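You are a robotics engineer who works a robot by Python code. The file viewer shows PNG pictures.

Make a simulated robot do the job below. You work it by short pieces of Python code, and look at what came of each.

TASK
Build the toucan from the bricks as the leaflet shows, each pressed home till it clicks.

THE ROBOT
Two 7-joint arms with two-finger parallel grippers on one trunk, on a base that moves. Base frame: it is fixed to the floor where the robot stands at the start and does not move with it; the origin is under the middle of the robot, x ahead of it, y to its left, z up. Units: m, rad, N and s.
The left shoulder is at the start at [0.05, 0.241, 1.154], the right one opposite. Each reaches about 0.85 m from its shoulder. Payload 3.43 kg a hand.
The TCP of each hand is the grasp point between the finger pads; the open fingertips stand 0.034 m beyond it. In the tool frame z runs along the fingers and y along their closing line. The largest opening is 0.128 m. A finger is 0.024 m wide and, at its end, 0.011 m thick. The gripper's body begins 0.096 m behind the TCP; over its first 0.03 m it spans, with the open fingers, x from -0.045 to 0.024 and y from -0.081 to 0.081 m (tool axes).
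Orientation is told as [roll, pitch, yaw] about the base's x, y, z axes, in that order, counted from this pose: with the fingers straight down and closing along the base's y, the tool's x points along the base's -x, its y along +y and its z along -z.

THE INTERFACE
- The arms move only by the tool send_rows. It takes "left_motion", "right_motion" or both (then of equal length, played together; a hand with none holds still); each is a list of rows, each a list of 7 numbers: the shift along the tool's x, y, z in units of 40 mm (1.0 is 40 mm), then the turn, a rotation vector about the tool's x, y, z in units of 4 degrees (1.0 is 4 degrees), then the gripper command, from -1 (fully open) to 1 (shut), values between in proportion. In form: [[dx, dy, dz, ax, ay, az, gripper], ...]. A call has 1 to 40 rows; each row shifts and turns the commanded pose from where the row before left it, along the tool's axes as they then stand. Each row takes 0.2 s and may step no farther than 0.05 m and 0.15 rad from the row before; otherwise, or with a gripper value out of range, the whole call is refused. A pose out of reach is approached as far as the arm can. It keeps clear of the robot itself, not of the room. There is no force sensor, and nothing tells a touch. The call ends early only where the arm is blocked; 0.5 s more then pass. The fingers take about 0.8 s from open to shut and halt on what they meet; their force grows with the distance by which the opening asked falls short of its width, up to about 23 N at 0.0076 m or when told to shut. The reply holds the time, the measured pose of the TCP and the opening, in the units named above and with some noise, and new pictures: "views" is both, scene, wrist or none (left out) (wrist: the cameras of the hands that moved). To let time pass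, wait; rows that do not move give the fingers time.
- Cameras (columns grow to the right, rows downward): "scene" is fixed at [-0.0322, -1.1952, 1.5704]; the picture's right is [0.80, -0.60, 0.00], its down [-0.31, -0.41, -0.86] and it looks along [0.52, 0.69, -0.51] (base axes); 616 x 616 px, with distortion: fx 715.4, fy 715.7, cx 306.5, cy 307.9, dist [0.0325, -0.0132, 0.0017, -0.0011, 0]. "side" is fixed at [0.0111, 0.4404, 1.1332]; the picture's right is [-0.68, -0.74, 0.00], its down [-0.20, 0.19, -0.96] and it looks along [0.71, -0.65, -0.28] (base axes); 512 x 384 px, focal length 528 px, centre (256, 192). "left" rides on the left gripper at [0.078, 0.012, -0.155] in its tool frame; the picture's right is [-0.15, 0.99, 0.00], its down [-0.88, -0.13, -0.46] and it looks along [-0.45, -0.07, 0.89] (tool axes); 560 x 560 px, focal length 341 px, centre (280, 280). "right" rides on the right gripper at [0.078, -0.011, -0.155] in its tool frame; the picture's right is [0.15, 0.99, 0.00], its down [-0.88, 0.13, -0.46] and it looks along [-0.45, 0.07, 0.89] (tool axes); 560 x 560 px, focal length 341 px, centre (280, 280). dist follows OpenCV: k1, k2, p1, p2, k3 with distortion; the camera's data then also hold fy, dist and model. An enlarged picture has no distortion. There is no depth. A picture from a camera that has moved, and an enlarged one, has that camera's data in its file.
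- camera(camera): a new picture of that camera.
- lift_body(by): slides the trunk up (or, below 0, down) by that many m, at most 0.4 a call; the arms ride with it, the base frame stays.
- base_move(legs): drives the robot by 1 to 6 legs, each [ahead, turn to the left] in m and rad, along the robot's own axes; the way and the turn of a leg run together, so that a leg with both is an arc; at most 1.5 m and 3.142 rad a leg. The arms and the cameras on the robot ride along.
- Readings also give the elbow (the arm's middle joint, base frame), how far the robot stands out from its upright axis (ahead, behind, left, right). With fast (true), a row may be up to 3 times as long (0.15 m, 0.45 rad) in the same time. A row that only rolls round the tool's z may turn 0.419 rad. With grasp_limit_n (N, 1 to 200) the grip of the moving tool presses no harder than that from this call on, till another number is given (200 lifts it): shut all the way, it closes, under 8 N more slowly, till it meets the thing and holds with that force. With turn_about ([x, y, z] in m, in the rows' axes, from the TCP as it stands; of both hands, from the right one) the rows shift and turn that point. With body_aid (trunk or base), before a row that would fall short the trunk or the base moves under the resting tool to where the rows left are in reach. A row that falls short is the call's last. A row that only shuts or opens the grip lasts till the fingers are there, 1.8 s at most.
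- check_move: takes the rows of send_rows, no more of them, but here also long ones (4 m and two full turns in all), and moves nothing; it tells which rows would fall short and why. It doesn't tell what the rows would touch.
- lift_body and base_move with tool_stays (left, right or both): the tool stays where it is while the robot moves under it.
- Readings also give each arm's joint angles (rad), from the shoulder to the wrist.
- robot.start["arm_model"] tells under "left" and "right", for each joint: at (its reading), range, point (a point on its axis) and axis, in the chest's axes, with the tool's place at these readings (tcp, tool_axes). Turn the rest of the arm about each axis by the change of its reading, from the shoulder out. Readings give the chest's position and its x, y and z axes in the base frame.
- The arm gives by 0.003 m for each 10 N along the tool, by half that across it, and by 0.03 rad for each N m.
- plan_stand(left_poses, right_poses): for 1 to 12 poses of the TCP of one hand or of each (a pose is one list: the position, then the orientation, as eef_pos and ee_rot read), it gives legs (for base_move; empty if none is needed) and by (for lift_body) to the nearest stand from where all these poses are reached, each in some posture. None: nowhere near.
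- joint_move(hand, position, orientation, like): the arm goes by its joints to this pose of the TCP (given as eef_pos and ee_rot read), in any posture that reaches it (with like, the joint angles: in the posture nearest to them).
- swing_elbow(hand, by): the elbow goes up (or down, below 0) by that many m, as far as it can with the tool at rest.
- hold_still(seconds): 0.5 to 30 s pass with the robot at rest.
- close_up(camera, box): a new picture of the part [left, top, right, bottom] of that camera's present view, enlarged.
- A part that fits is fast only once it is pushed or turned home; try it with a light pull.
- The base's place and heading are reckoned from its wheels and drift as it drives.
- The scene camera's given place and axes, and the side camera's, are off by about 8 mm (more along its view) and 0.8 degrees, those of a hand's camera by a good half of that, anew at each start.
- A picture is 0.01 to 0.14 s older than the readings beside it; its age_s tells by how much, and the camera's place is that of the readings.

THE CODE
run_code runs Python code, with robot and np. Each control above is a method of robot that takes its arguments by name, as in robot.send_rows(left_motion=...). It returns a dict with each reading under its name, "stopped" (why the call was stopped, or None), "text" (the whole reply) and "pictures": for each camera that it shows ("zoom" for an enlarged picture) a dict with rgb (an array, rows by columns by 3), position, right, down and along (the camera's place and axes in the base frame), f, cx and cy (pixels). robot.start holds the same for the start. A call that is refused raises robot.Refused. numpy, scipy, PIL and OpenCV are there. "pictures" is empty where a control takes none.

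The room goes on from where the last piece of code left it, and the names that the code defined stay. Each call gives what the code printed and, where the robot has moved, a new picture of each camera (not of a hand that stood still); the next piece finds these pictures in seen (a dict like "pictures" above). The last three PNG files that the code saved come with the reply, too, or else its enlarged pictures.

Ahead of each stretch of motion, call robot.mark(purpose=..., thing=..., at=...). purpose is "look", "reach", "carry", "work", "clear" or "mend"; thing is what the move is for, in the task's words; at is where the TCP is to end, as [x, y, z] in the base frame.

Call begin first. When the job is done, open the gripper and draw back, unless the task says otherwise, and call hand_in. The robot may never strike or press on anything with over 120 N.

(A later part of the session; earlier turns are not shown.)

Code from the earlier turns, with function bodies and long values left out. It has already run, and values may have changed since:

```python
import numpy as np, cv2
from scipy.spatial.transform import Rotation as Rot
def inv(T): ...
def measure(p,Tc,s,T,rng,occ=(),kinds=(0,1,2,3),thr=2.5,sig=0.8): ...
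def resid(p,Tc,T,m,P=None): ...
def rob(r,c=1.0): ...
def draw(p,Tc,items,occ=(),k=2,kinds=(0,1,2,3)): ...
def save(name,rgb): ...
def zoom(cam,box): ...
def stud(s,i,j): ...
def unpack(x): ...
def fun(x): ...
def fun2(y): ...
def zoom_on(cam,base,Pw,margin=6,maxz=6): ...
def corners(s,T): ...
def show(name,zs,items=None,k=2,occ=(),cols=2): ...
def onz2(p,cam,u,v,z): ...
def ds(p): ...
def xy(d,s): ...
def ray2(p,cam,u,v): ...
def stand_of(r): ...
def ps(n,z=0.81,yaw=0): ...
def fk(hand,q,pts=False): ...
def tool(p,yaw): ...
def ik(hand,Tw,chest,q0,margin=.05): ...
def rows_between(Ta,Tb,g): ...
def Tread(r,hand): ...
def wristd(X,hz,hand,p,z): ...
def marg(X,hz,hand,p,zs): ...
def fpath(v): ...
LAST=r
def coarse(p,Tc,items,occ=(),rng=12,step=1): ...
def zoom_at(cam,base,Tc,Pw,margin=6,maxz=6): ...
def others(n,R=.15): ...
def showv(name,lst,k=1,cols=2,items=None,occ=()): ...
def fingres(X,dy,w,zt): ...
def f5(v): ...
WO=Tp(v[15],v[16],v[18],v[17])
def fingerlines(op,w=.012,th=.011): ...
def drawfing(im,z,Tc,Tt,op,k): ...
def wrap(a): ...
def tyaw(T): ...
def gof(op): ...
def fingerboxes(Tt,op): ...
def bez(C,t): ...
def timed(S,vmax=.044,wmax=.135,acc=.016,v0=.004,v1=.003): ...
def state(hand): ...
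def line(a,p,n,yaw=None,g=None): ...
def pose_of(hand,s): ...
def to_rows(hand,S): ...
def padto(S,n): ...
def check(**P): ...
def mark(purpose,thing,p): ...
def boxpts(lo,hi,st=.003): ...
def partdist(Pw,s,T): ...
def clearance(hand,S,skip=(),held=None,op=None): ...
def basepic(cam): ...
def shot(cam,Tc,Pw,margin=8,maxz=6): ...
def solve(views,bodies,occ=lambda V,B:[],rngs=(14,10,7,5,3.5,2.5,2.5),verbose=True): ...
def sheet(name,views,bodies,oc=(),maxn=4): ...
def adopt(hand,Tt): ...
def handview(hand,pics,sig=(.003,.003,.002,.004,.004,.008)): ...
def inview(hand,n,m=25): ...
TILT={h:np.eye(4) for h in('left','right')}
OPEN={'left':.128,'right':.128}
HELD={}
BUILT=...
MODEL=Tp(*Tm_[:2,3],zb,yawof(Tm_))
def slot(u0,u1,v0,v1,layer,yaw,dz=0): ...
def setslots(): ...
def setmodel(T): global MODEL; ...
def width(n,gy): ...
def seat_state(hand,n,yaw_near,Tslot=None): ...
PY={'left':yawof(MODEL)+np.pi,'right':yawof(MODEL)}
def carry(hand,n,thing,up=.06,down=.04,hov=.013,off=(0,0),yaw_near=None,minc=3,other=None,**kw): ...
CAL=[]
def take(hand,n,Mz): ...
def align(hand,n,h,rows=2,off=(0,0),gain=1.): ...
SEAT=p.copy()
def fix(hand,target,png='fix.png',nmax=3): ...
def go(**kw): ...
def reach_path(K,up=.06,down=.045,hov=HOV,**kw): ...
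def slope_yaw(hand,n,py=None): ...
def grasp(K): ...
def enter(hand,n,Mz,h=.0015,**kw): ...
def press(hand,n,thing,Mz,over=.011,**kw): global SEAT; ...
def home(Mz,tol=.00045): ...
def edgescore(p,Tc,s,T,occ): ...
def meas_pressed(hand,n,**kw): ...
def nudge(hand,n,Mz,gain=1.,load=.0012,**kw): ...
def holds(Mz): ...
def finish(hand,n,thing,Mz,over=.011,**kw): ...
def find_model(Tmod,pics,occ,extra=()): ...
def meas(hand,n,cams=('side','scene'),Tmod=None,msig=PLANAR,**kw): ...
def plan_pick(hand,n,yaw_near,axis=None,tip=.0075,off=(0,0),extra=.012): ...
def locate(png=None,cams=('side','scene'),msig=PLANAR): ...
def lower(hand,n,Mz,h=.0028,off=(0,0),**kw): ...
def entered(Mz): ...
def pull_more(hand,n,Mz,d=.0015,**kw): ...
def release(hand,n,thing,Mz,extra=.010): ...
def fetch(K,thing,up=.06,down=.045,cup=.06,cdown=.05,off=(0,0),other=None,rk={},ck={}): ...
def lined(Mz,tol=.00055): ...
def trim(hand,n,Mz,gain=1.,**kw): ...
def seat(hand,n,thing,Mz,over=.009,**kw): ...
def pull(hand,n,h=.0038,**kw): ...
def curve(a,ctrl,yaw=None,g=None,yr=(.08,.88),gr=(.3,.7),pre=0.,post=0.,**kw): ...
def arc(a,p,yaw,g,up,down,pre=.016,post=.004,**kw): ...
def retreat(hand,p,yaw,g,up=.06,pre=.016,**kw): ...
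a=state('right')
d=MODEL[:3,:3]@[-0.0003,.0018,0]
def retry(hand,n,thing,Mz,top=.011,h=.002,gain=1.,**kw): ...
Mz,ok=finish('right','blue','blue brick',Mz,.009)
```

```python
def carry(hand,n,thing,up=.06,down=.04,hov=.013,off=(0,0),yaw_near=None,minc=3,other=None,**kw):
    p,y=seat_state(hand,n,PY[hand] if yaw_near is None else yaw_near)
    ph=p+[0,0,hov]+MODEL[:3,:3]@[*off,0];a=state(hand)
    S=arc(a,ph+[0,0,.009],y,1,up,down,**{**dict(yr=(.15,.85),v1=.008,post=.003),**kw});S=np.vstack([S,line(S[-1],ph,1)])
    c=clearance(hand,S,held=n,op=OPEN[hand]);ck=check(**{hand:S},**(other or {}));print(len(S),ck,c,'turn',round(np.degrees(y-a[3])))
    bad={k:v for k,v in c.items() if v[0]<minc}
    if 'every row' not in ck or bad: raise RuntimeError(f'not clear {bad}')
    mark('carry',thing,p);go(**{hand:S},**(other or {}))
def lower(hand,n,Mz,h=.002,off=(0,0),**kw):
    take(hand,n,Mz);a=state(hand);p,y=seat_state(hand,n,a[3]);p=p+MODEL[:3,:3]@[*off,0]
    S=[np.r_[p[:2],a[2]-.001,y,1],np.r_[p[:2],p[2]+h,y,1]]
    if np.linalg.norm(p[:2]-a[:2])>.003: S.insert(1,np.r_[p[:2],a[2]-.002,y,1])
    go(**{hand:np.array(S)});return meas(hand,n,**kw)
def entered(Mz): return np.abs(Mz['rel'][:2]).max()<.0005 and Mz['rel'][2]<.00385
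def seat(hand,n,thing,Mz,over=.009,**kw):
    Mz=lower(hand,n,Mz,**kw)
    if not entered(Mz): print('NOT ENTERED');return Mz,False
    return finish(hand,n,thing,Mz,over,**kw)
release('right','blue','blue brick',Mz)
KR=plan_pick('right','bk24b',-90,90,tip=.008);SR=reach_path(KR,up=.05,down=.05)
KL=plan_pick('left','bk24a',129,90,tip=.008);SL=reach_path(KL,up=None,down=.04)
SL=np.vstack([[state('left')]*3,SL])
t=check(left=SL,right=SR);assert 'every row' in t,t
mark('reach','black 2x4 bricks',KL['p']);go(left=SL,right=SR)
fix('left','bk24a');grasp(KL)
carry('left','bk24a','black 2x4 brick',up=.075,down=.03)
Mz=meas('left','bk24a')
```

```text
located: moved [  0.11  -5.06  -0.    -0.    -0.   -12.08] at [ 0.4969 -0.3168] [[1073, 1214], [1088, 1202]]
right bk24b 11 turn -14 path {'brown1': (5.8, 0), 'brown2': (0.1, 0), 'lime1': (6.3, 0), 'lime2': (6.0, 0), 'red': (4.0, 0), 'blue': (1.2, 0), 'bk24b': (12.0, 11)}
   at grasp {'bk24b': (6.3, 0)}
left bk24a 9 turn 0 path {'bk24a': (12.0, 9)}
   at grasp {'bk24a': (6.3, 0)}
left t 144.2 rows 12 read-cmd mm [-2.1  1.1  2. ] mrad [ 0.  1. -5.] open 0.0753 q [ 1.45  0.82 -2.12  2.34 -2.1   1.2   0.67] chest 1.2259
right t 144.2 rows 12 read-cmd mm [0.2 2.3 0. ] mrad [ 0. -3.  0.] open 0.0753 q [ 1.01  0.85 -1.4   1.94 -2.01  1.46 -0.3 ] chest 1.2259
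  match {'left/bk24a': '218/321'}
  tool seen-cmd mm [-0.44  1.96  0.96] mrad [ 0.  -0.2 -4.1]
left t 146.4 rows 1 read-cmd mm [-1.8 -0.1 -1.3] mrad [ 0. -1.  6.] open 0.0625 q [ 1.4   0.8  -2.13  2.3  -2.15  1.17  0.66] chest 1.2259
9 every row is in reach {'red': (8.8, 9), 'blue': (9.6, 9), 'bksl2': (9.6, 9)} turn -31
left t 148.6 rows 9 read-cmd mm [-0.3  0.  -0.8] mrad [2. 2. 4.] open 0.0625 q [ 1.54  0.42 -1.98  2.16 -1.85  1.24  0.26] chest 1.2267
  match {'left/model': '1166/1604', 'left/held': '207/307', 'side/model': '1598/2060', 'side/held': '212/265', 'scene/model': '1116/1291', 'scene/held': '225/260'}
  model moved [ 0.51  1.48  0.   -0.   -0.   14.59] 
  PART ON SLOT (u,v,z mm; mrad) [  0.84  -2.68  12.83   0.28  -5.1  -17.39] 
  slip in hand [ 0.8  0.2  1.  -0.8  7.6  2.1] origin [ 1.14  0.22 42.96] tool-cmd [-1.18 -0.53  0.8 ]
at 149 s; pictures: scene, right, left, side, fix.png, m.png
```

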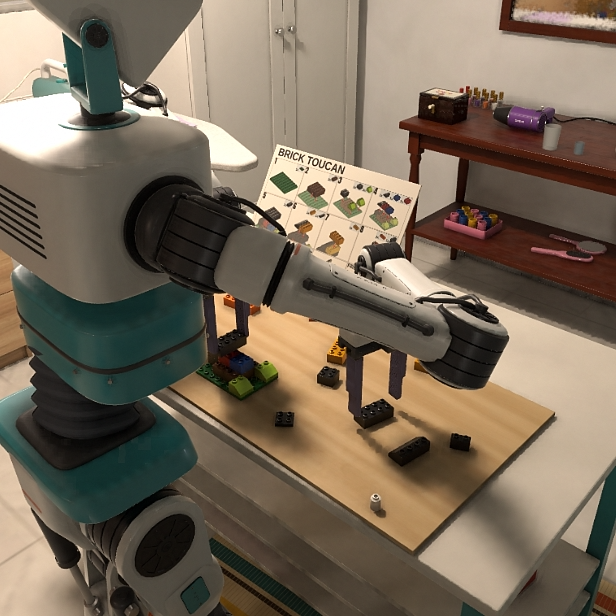

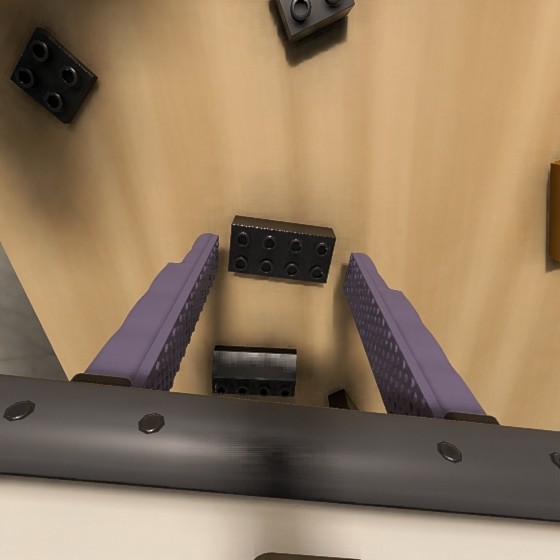

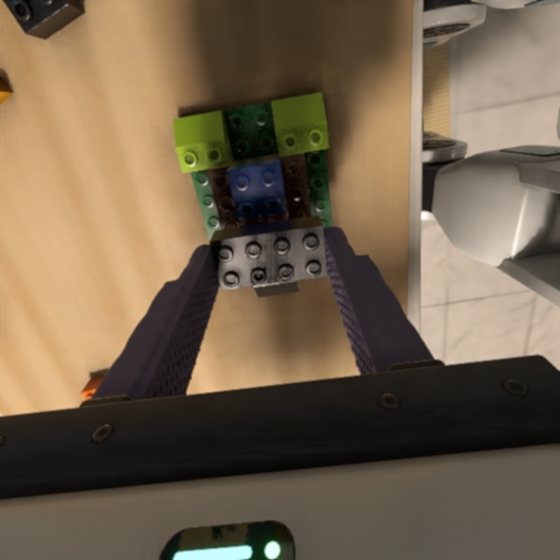

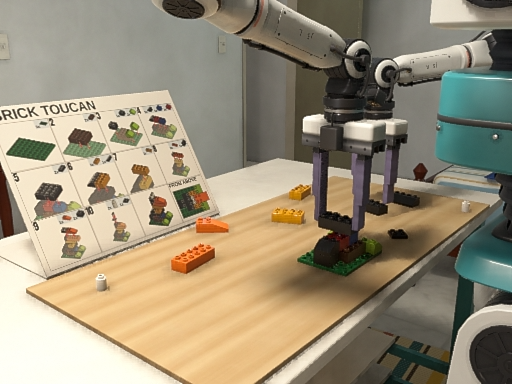

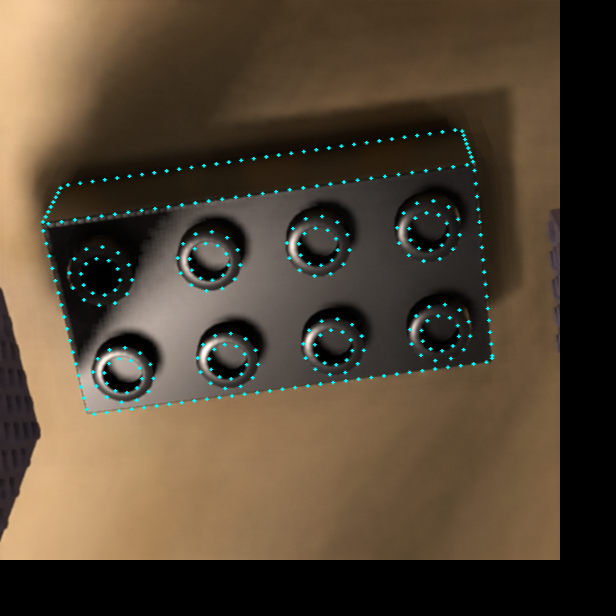

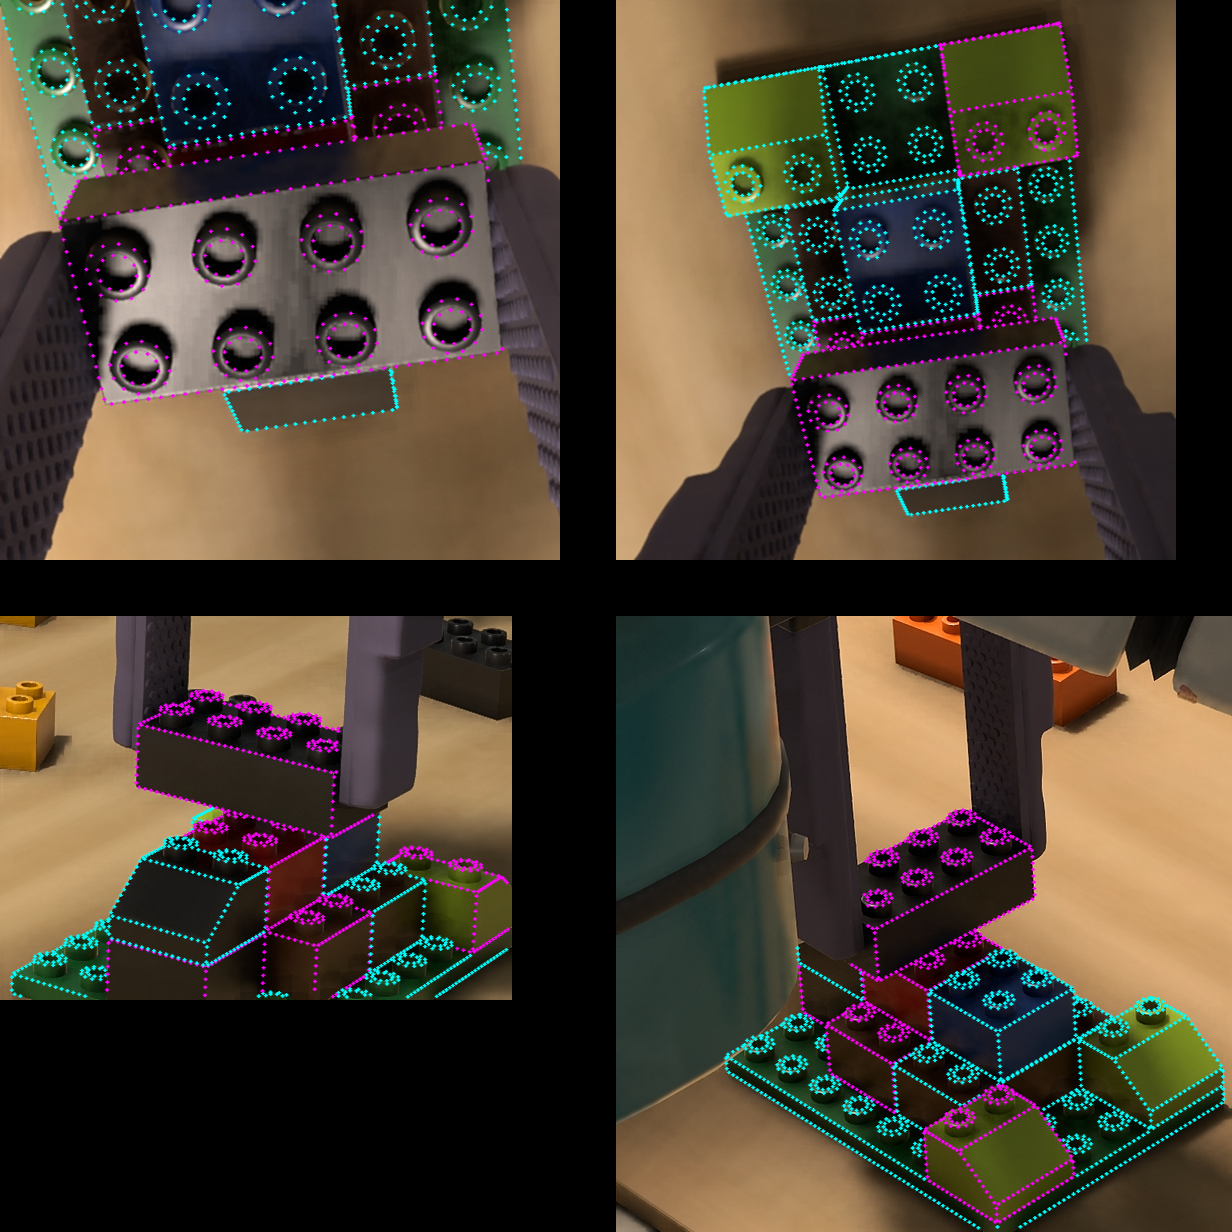

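```python
Mz,ok=seat('left','bk24a','black 2x4 brick',Mz)
```

```text
tool seen-cmd mm [ 0.36  1.25 -0.8 ] mrad [ 1.2 -2.5  0.7]
left t 149.4 rows 2 read-cmd mm [-2.4 -1.9 -2.8] mrad [3. 6. 3.] open 0.0625 q [ 1.55  0.42 -2.01  2.15 -1.85  1.21  0.26] chest 1.2223
  match {'left/model': '1224/1656', 'left/held': '239/307', 'side/model': '1642/2029', 'side/held': '231/265', 'scene/model': '1061/1260', 'scene/held': '224/259'}
  model moved [ 0.01 -0.    0.   -0.   -0.    0.13] 
  PART ON SLOT (u,v,z mm; mrad) [-1.04  0.78  4.27 -0.18 -7.11 -0.24] 
  slip in hand [-0.  -0.   0.1 -0.9  3.8 -0.3] origin [ 1.16  0.18 43.06] tool-cmd [0.6  1.18 2.36]
NOT ENTERED
at 149 s; pictures: scene, left, side, m.png
```

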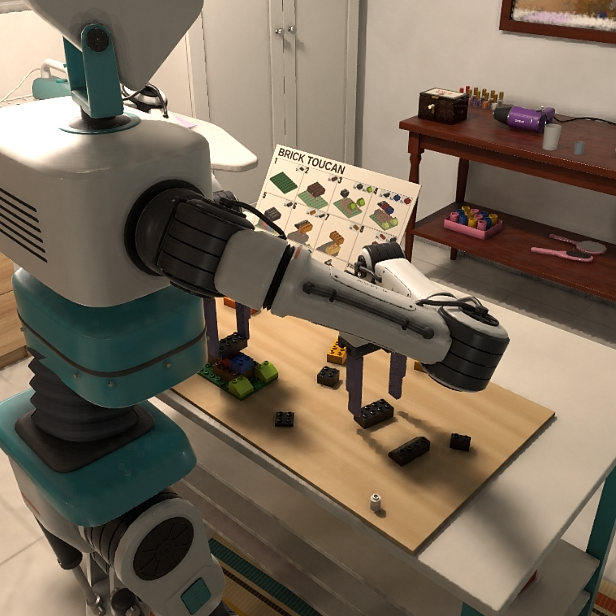

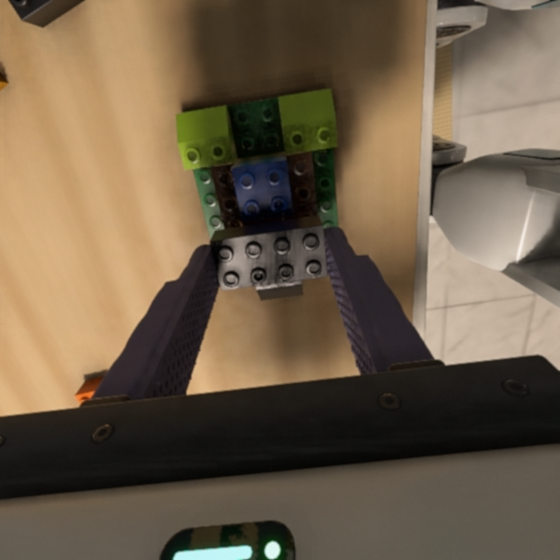

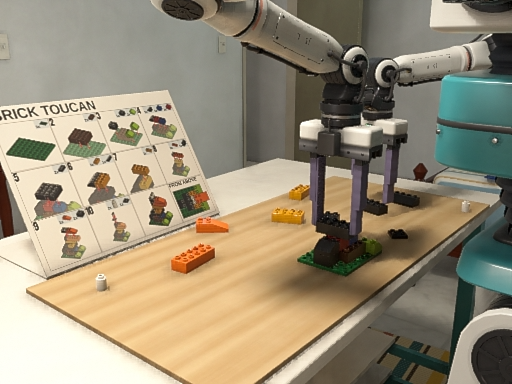

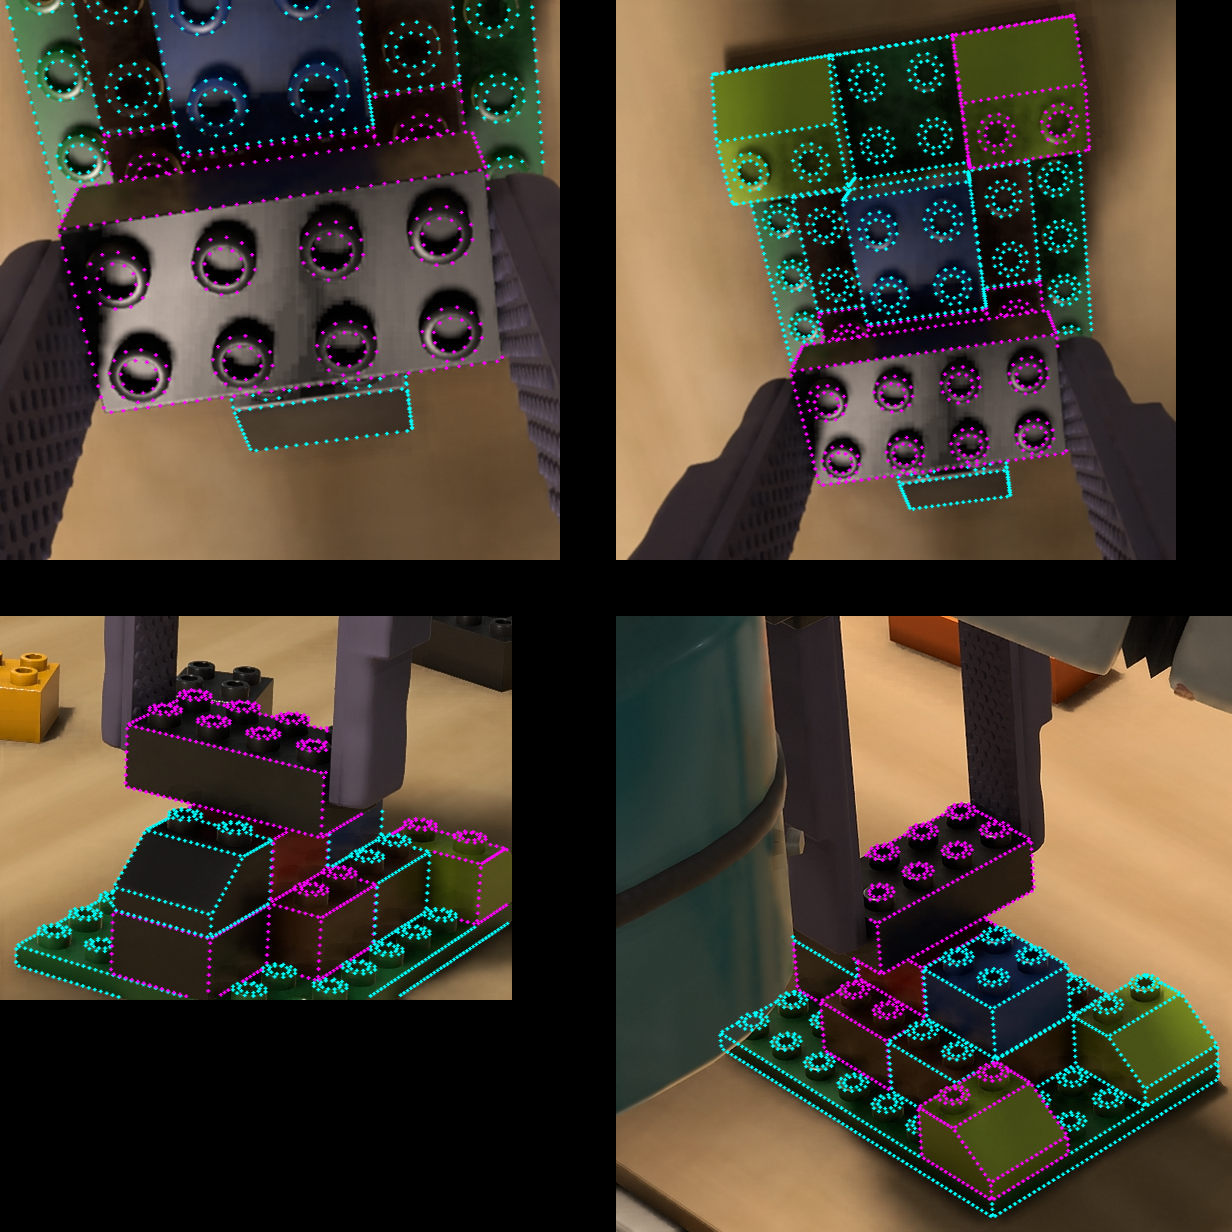

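```python
Mz=retry('left','bk24a','black 2x4 brick',Mz,gain=.85)
if entered(Mz): Mz,ok=finish('left','bk24a','black 2x4 brick',Mz,.009)
```

```text
left t 150.3 rows 3 read-cmd mm [-1.5 -1.1 -3.8] mrad [ 2. -1.  2.] open 0.0625 q [ 1.54  0.42 -2.    2.15 -1.85  1.22  0.27] chest 1.2224
  match {'left/model': '1214/1656', 'left/held': '233/298', 'side/model': '1624/2025', 'side/held': '229/260', 'scene/model': '1064/1261', 'scene/held': '229/254'}
  model moved [ 0.12  0.01 -0.   -0.   -0.   -0.16] 
  PART ON SLOT (u,v,z mm; mrad) [-0.48  1.08  4.2   0.81 -6.    0.1 ] 
  slip in hand [-0.  -0.  -0.  -0.4  1.2  0.9] origin [ 1.12  0.15 43.05] tool-cmd [1.45 1.46 2.19]
at 150 s; pictures: scene, side, m.png
```

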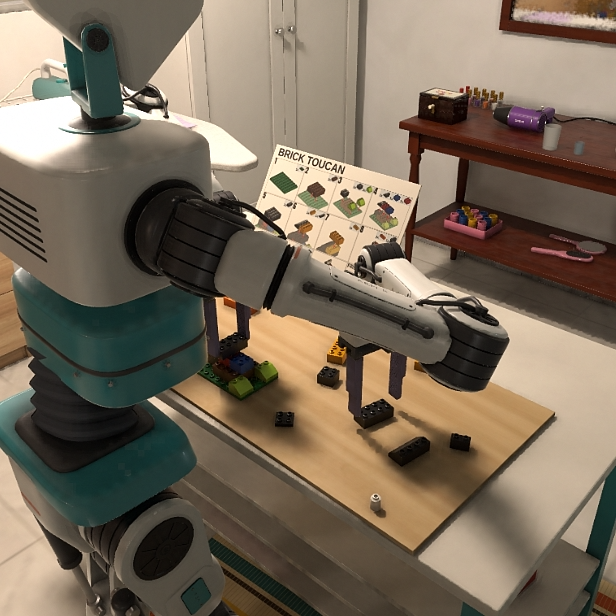

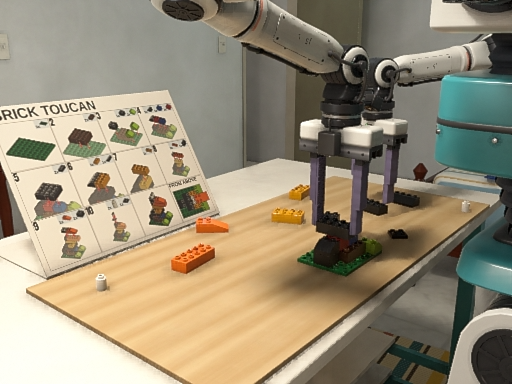

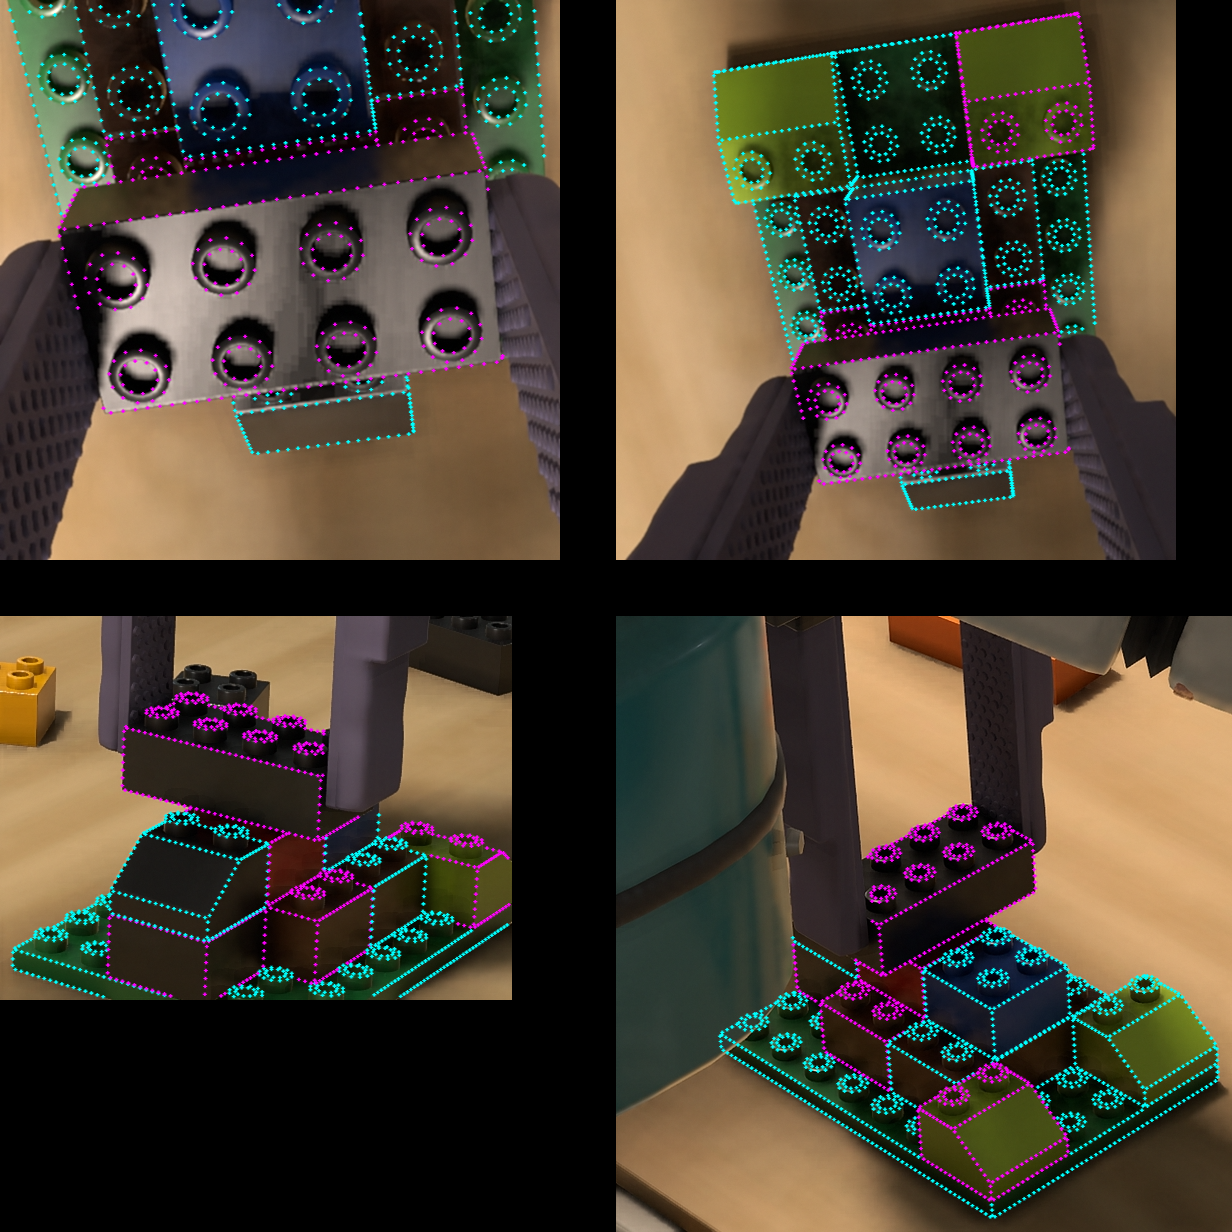

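```python
def jac(hand,q):
    T=fk(hand,q);J=np.zeros((6,7))
    for i in range(7):
        d=np.zeros(7);d[i]=1e-5;T2=fk(hand,q+d);J[:3,i]=(T2[:3,3]-T[:3,3])/1e-5;J[3:,i]=cv2.Rodrigues(T2[:3,:3]@T[:3,:3].T)[0].ravel()/1e-5
    Rm=MODEL[:3,:3].T@WO[:3,:3]@np.array(LAST['chest axes']).T
    return np.vstack([Rm@J[:3],Rm@J[3:]])
for hand,q in(('left',LAST['left_joint angles']),('right',[1.06,0.13,-1.55,1.83,-2.08,1.65,0.05])):
    J=jac(hand,np.array(q));print(hand,'lever (u,v,z) m per joint\n',J[:3].round(3),'\n rot\n',J[3:].round(2));print(' dq mrad per mm of u,v,-z\n',(np.linalg.pinv(J)[:,:3]*[1,1,-1]).T.round(2))
for h,Tr_,Tt_,Tc_ in CAL: print(h,'read-seen',(((WO@Tr_)[:3,3]-Tt_[:3,3])*1e3).round(1),'seen-cmd',((Tt_[:3,3]-Tc_[:3,3])*1e3).round(1))
```

```text
left lever (u,v,z) m per joint
 [[ 0.019 -0.25   0.332  0.01  -0.059 -0.227 -0.   ]
 [ 0.361  0.182  0.132 -0.384 -0.213  0.063  0.   ]
 [ 0.25  -0.004  0.255  0.069 -0.001  0.     0.   ]] 
 rot
 [[0. 0. 0. 0. 0. 0. 0.]
 [0. 0. 0. 0. 0. 0. 0.]
 [0. 0. 0. 0. 0. 0. 0.]]
 dq mrad per mm of u,v,-z
 [[-0.76 -1.37  0.96 -0.87 -0.69 -1.42 -0.  ]
 [ 0.41  0.3   0.03 -1.61 -0.85 -0.11  0.  ]
 [-2.11 -0.69 -1.24 -2.3  -1.09 -1.05 -0.  ]]
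right lever (u,v,z) m per joint
 [[ 0.02   0.42  -0.187 -0.111  0.012  0.236 -0.   ]
 [ 0.372  0.223  0.194 -0.252 -0.235  0.012 -0.   ]
 [ 0.259 -0.137  0.276  0.146 -0.002 -0.     0.   ]] 
 rot
 [[0. 0. 0. 0. 0. 0. 0.]
 [0. 0. 0. 0. 0. 0. 0.]
 [0. 0. 0. 0. 0. 0. 0.]]
 dq mrad per mm of u,v,-z
 [[ 0.52  1.49 -0.3   1.05  0.94  1.76 -0.  ]
 [ 0.58  0.22  0.37 -1.54 -1.21 -0.8   0.  ]
 [-1.49 -0.13 -1.15 -2.19 -1.16 -1.52  0.  ]]
left read-seen [1.1 3.  0.8] seen-cmd [-2.3  0.5 -1.3]
left read-seen [-0.2  0.5 -0.2] seen-cmd [ 1.2 -0.8 -1. ]
left read-seen [-0.3  1.2 -0.9] seen-cmd [-0.6 -0.8 -0.7]
left read-seen [0.7 1.  1.4] seen-cmd [ 0.2  0.1 -0.1]
right read-seen [-0.7  1.1  0.2] seen-cmd [-2.9 -0.7 -0.6]
right read-seen [ 1.5  2.  -0.3] seen-cmd [-0.9 -0.3 -0.6]
right read-seen [-0.5 -0.6  0.1] seen-cmd [-1.7 -0.6  0. ]
right read-seen [0.7 2.2 0.1] seen-cmd [-1.4 -0.5 -0.9]
left read-seen [ 0.5  1.2 -1.4] seen-cmd [0.6 0.1 0.8]
right read-seen [1.2 1.2 0.7] seen-cmd [0.5 2.6 1.1]
right read-seen [-0.1  0.1 -0.4] seen-cmd [ 0.1 -0.6 -0.4]
right read-seen [ 1.7  1.3 -1.7] seen-cmd [ 0.3 -0.5  1.1]
right read-seen [ 0.   1.  -0.3] seen-cmd [-0.5 -1.   0.8]
left read-seen [ 1.1  0.8 -0. ] seen-cmd [-1.2 -0.5  0.8]
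at 150 s; pictures: none, as the robot has not moved
```

```python
def jac(hand,q):
    T=fk(hand,q);J=np.zeros((6,7))
    for i in range(7):
        d=np.zeros(7);d[i]=1e-3;T2=fk(hand,q+d);J[:3,i]=(T2[:3,3]-T[:3,3])/1e-3;J[3:,i]=Rot.from_matrix(T2[:3,:3]@T[:3,:3].T).as_rotvec()/1e-3
    Rm=MODEL[:3,:3].T@WO[:3,:3]@np.array(LAST['chest axes']).T
    return np.vstack([Rm@J[:3],Rm@J[3:]])
for hand,q in(('left',LAST['left_joint angles']),('right',[1.06,0.13,-1.55,1.83,-2.08,1.65,0.05])):
    J=jac(hand,np.array(q));print(hand,' dq mrad per mm of u,v,-z\n',(np.linalg.pinv(J)[:,:3]*[1,1,-1]).T.round(2),'\n null',np.linalg.svd(J)[2][-1].round(2))
```

```text
left  dq mrad per mm of u,v,-z
 [[-0.56 -3.35  1.08 -2.15  0.88  0.49  1.07]
 [ 0.42  0.55  0.37 -2.85  1.68 -0.59 -3.71]
 [-2.   -0.58 -1.57 -1.48 -2.54 -1.23  0.17]] 
 null [ 0.54 -0.23 -0.53  0.    0.23 -0.54  0.16]
right  dq mrad per mm of u,v,-z
 [[ 0.01  3.24  0.08  2.86  0.07 -0.13 -0.36]
 [ 0.8  -0.01  0.79 -2.93  0.77 -0.84 -2.87]
 [-1.34  0.13 -1.53 -1.47 -1.78 -1.94 -0.79]] 
 null [-0.53 -0.01  0.49  0.   -0.42  0.47 -0.27]
at 150 s; pictures: none, as the robot has not moved
```

```python
Mz=retry('left','bk24a','black 2x4 brick',Mz,gain=1.)
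if entered(Mz): Mz,ok=finish('left','bk24a','black 2x4 brick',Mz,.009)
```

```text
left t 151.4 rows 3 read-cmd mm [-1.1 -0.9 -3.1] mrad [ 3. -3.  4.] open 0.0625 q [ 1.54  0.41 -2.    2.14 -1.85  1.22  0.28] chest 1.2225
  match {'left/model': '1261/1706', 'left/held': '214/304', 'side/model': '1646/2040', 'side/held': '227/263', 'scene/model': '1063/1255', 'scene/held': '231/258'}
  model moved [-0.04 -0.02  0.   -0.   -0.    0.14] 
  PART ON SLOT (u,v,z mm; mrad) [ 1.08 -0.2   4.21  0.52  5.13  0.68] 
  slip in hand [ 0.2  0.  -0.1 -1.9 -5.5 -0.9] origin [ 1.    0.19 42.92] tool-cmd [1.47 0.15 2.08]
at 151 s; pictures: scene, side, m.png
```

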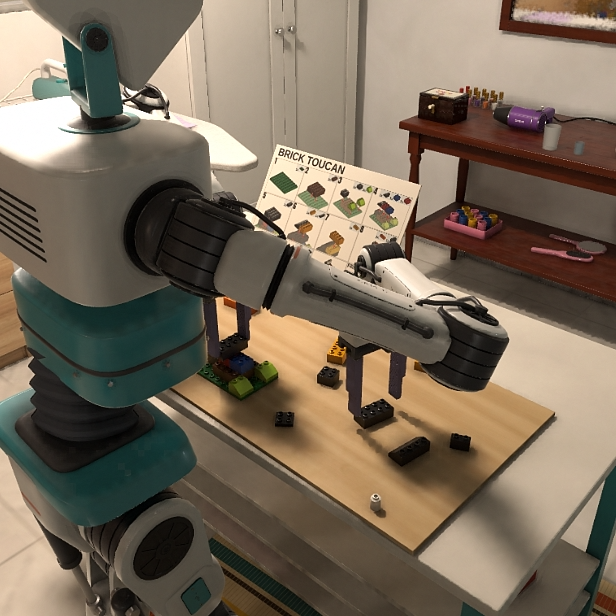

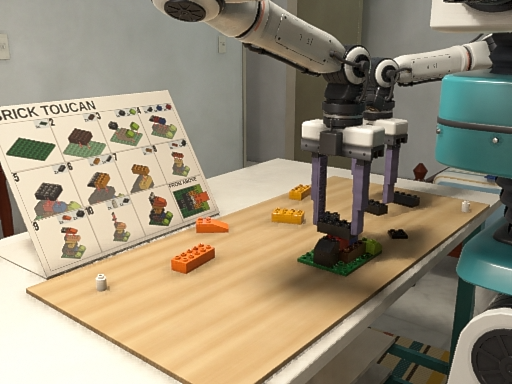

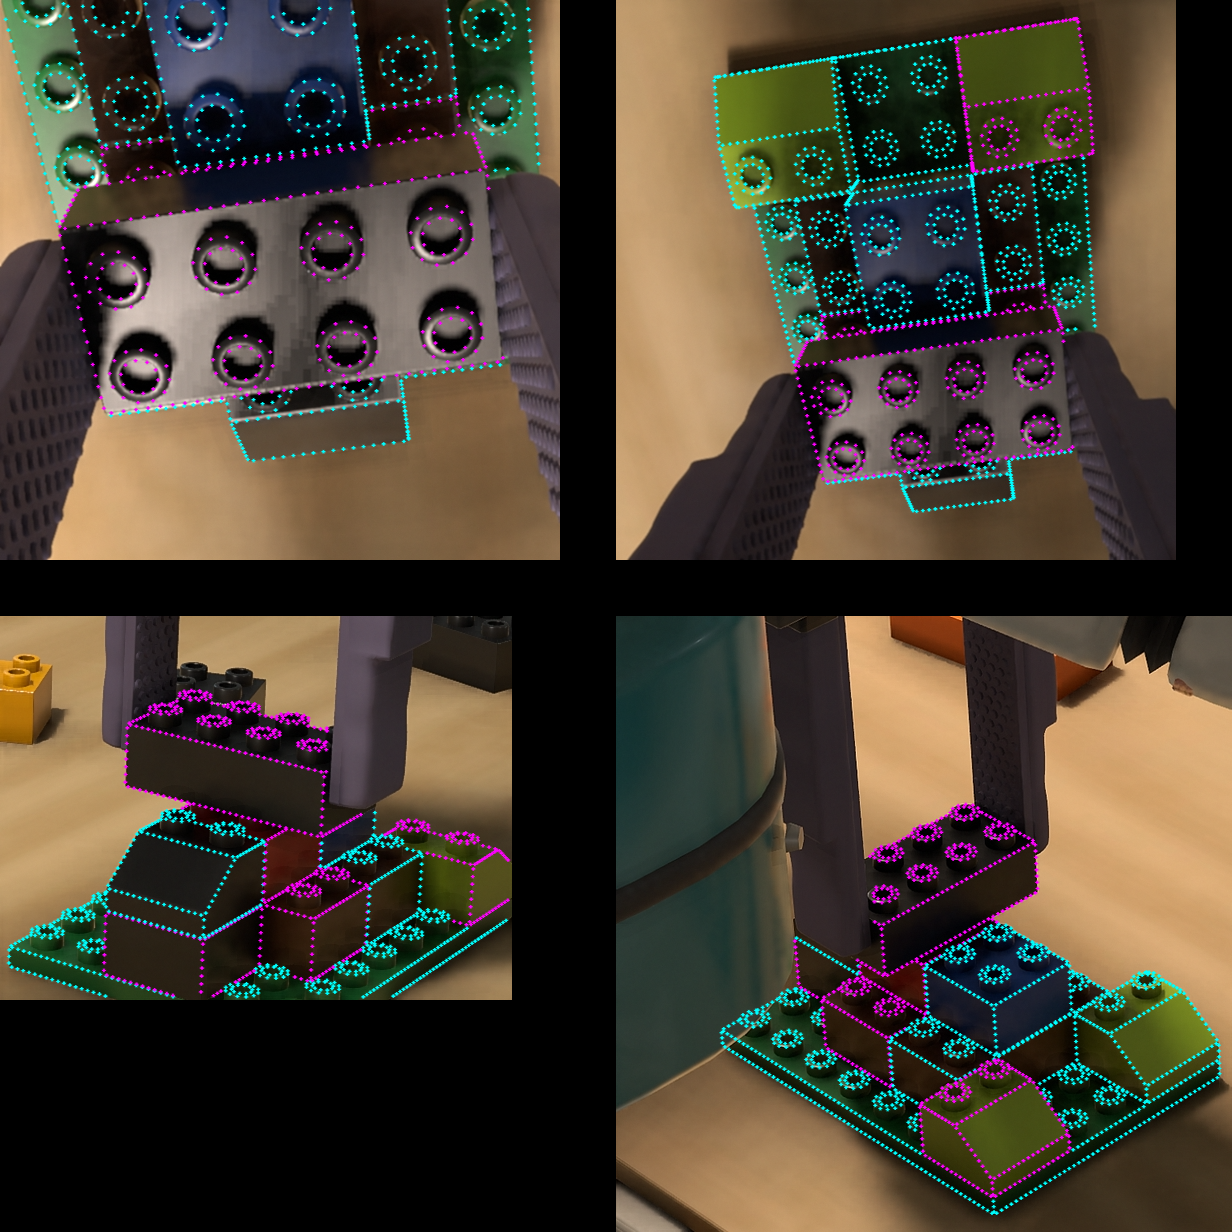

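```python
def retry(hand,n,thing,Mz,side,h=.002,gain=1.,**kw):
    setmodel(Mz['Tm']);HELD[n]=inv(tool(Mz['Tt'][:3,3],tyaw(Mz['Tt']))@TILT[hand])@Mz['Tb']
    a=state(hand);zs=Mz['Tt'][2,3]-Mz['rel'][2];p=a[:3]-gain*MODEL[:3,:3]@[*Mz['rel'][:2],0];o=(MODEL[:3,:3]@[*side,0])[:2]
    mark('mend',thing,[*p[:2],zs]);S=[]
    if a[2]<zs: S.append(np.r_[a[:2],zs+.004,a[3:]])
    S+=[np.r_[a[:2],zs+.009,a[3:]],np.r_[p[:2]+o,zs+.014,a[3:]],np.r_[p[:2],zs+.010,a[3:]],np.r_[p[:2],zs+h,a[3:]]]
    go(**{hand:np.array(S)});return meas(hand,n,**kw)
Mz=retry('left','bk24a','black 2x4 brick',Mz,side=(-.004,0),gain=.9)
if entered(Mz): Mz,ok=finish('left','bk24a','black 2x4 brick',Mz,.009)
```

```text
left t 152.6 rows 4 read-cmd mm [-2.4 -1.5 -2. ] mrad [4. 1. 4.] open 0.0625 q [ 1.54  0.42 -2.    2.15 -1.86  1.22  0.27] chest 1.2223
  match {'left/model': '1269/1696', 'left/held': '217/307', 'side/model': '1653/2045', 'side/held': '229/265', 'scene/model': '1038/1243', 'scene/held': '222/259'}
  model moved [-0.26 -0.22  0.   -0.   -0.    1.02] 
  PART ON SLOT (u,v,z mm; mrad) [ 0.02  0.05  2.9  -0.71  2.34  0.47] 
  slip in hand [ 0.  -0.  -0.  -2.5  4.9 -0.6] origin [ 0.99  0.21 42.89] tool-cmd [1.28 0.62 0.87]
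  (resting on the studs)
  tool-cmd [1.28 0.62 0.87]
left t 153.7 rows 4 read-cmd mm [-2.  -1.3 -9.3] mrad [7. 4. 4.] open 0.0625 q [ 1.53  0.42 -2.    2.14 -1.87  1.22  0.27] chest 1.2225
  match {'left/model': '1280/1693', 'left/held': '220/305', 'side/model': '1661/2066', 'side/held': '214/253', 'scene/model': '1048/1234', 'scene/held': '217/255'}
  model moved [ 0.12  0.   -0.   -0.   -0.   -0.09] 
  PART ON SLOT (u,v,z mm; mrad) [0.   0.1  0.04 0.22 0.68 0.06] 
  slip in hand [-0.1 -0.   0.  -1.8  2.7  0.8] origin [ 0.96  0.21 42.91] tool-cmd [1.28 0.53 9.05]
left t 154.8 rows 3 read-cmd mm [-2.8 -1.1  0.9] mrad [1. 3. 4.] open 0.0625 q [ 1.53  0.42 -2.    2.15 -1.86  1.22  0.27] chest 1.2222
  match {'left/model': '1249/1695', 'left/held': '214/295', 'side/model': '1620/2060', 'side/held': '215/247', 'scene/model': '1022/1237', 'scene/held': '222/247'}
  model moved [-1.14 -1.49  1.66 -6.3   1.69 -0.78] 
  PART ON SLOT (u,v,z mm; mrad) [-0.01  0.03  0.09  1.29  0.45  0.22] 
  slip in hand [-0.1 -0.1 -0.  -4.3  2.3  0.3] origin [ 0.95  0.22 42.88] tool-cmd [ 1.47  0.7  -2.03]
HOLDS
at 155 s; pictures: scene, side, m.png
```

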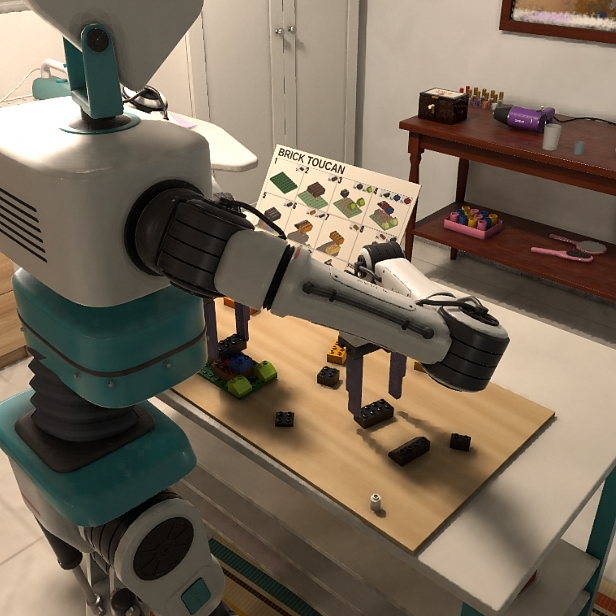

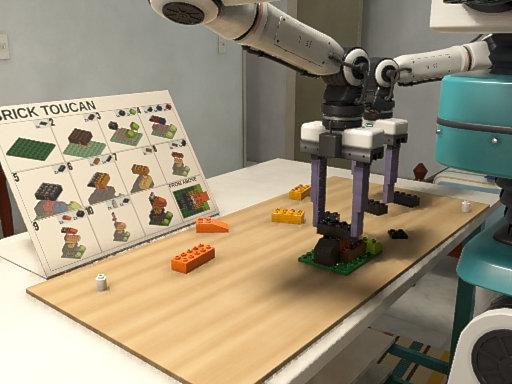

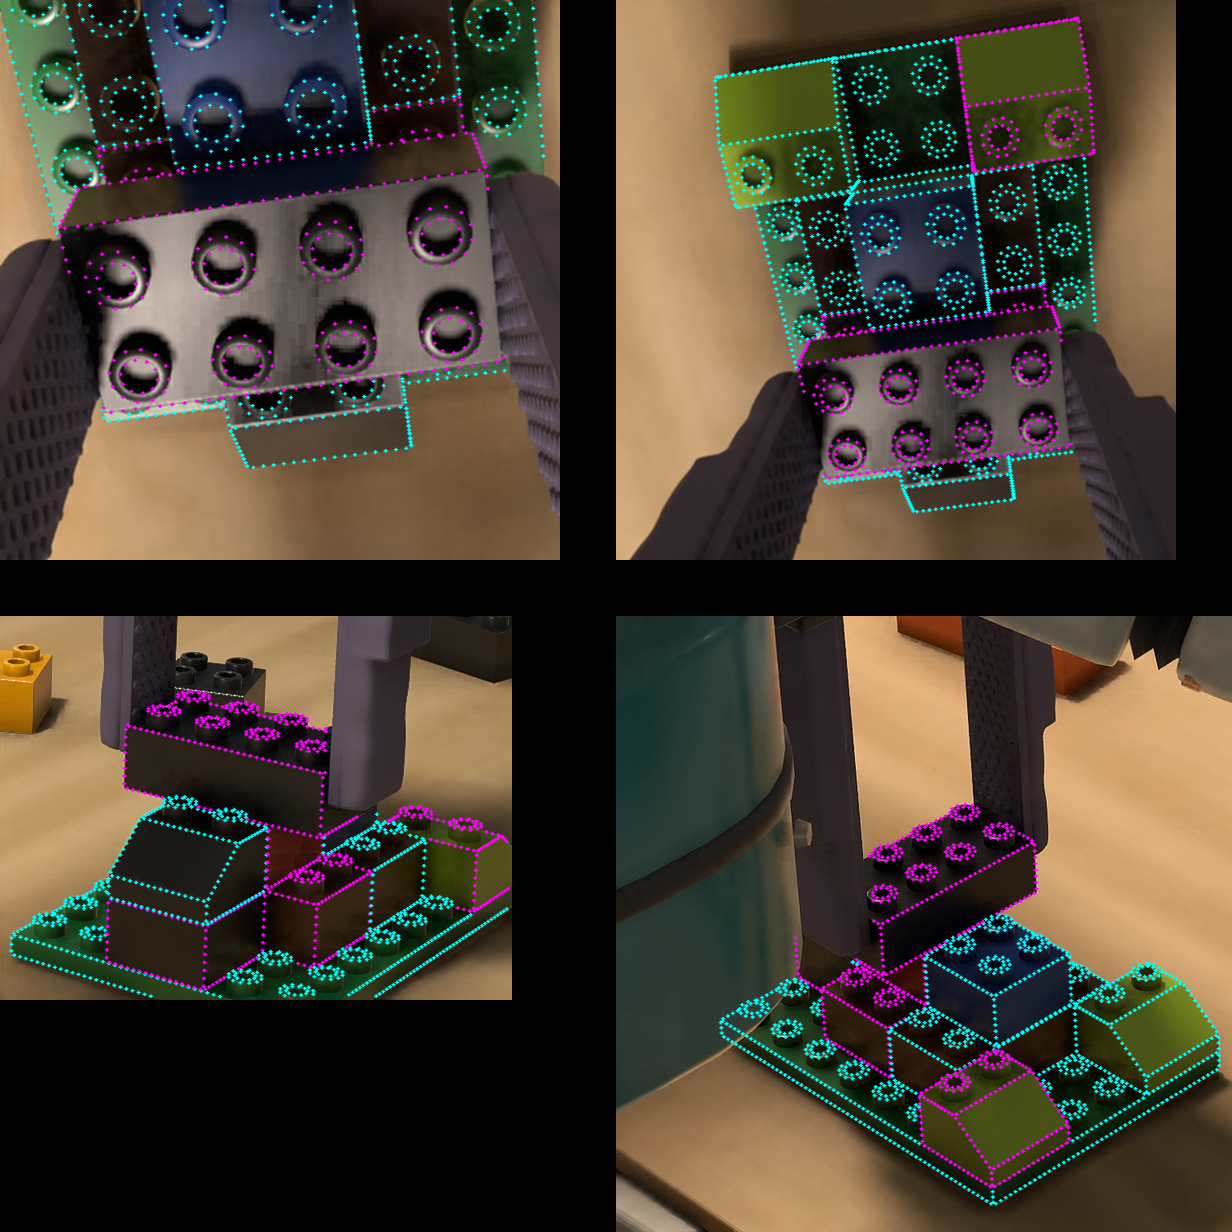

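```python
def release(hand,n,thing,Mz,extra=.010):
    a=state(hand);mark('clear',thing,[*a[:2],SEAT[2]])
    go(quiet=True,**{hand:line(a,[*a[:2],SEAT[2]-.0003],1)})
    s_=state(hand);s_[4]=gof(OPEN[hand]+.001+extra);go(quiet=True,**{hand:np.array([s_])})
    BUILT.append(n);setmodel(MODEL);locate()
def carry(hand,n,thing,up=.06,down=.02,hov=.014,off=(0,0),yaw_near=None,minc=3,other=None,**kw):
    p,y=seat_state(hand,n,PY[hand] if yaw_near is None else yaw_near)
    o=MODEL[:3,:3]@[*off,0];ph=p+[0,0,hov]+o;a=state(hand)
    S=arc(a,ph+o+[0,0,.013],y,1,up,down,**{**dict(yr=(.15,.88),v1=.008,post=.002),**kw})
    S=np.vstack([S,np.r_[ph+[0,0,.008],y,1],np.r_[ph,y,1]])
    c=clearance(hand,S,held=n,op=OPEN[hand]);ck=check(**{hand:S},**(other or {}));print(len(S),ck,c,'turn',round(np.degrees(y-a[3])))
    bad={k:v for k,v in c.items() if v[0]<minc}
    if 'every row' not in ck or bad: raise RuntimeError(f'not clear {bad}')
    mark('carry',thing,p);go(**{hand:S},**(other or {}))
FF={'left':(0,-.0009),'right':(0,-.0005)}
def lower(hand,n,Mz,h=.002,**kw):
    take(hand,n,Mz);a=state(hand);p,y=seat_state(hand,n,a[3]);p=p+MODEL[:3,:3]@[*FF[hand],0]
    go(**{hand:np.array([np.r_[p[:2],p[2]+.0102,y,1],np.r_[p[:2],p[2]+h,y,1]])});return meas(hand,n,**kw)
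release('left','bk24a','black 2x4 brick',Mz)
KL=plan_pick('left','or25',100,0,off=(-.016,0),tip=.008);PARK=np.r_[xy(.62,-0.02),.88]
SL=retreat('left',PARK,KL['yaw'],KL['g'],up=.045);ck=check(left=SL);assert 'every row' in ck,ck
mark('clear','black 2x4 brick',PARK);go(left=SL)
fix('right','bk24b');mark('reach','second black 2x4 brick',KR['p']);grasp(KR)
carry('right','bk24b','second black 2x4 brick',up=.08,down=.02,off=(.005,0))
Mz=meas('right','bk24b')
if np.abs(Mz['rel'][:2]-[.005,0]).max()<.0045 and Mz['rel'][2]>.011: Mz,ok=seat('right','bk24b','second black 2x4 brick',Mz)
```

```text
located: moved [-0.34 -0.38 -0.   -0.   -0.   -0.69] at [ 0.4978 -0.3169] [[1100, 1341], [1298, 1500]]
retreat 11 {'bk24a': (4.6, 0)}
left t 158.8 rows 11 read-cmd mm [-0.7 -3.2  1.2] mrad [ 0. -1.  1.] open 0.0436 q [ 1.7   1.18 -2.1   1.87 -1.64  1.18 -0.69] chest 1.2217
  match {'right/bk24b': '270/321', 'right/bksl4': '90/127', 'right/bkpl': '126/193'}
  tool seen-cmd mm [0.17 0.75 0.64] mrad [-2.4 -1.7  2.6]
right t 161.0 rows 1 read-cmd mm [1.3 0.2 1.2] mrad [-1. -3.  0.] open 0.0625 q [ 0.98  0.84 -1.42  1.91 -2.04  1.43 -0.3 ] chest 1.2217
12 every row is in reach {'bk24a': (5.6, 11), 'blue': (9.8, 12), 'red': (13.2, 12)} turn 14
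right t 163.8 rows 12 read-cmd mm [ 0.  -1.   0.1] mrad [-2.  2. -4.] open 0.0625 q [ 1.08  0.14 -1.52  1.9  -2.05  1.7   0.08] chest 1.2217
  match {'right/model': '1024/1239', 'right/held': '245/307', 'side/model': '1934/2301', 'side/held': '174/230', 'scene/model': '1085/1262', 'scene/held': '208/250'}
  model moved [ 0.03  0.04 -0.   -0.   -0.   -0.25] 
  PART ON SLOT (u,v,z mm; mrad) [ 5.69 -1.05 14.75  1.86  6.07  2.64] 
  slip in hand [-0.4  0.4 -0.8  5.4 -0.1 -1.8] origin [-0.43  0.19 41.19] tool-cmd [-1.41 -0.76 -0.06]
  tool seen-cmd mm [-0.53 -1.51  0.06] mrad [-7.2  6.1 -0.6]
right t 164.5 rows 2 read-cmd mm [ 0.8  0.9 -1. ] mrad [-2.  2. -6.] open 0.0625 q [ 1.06  0.13 -1.54  1.86 -2.07  1.68  0.07] chest 1.2217
  match {'right/model': '1060/1275', 'right/held': '206/266', 'side/model': '2077/2482', 'side/held': '100/223', 'scene/model': '1057/1225', 'scene/held': '203/251'}
  model moved [ 0.01 -0.01 -0.   -0.   -0.   -0.38] 
  PART ON SLOT (u,v,z mm; mrad) [-0.09 -0.64  4.9   1.61 12.21  2.88] 
  slip in hand [-0.   0.  -0.3  6.8 -0.1 -0.1] origin [-0.21  0.21 40.91] tool-cmd [-0.13 -0.16  2.61]
NOT ENTERED
at 165 s; pictures: scene, right, left, side, fix.png, m.png
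```

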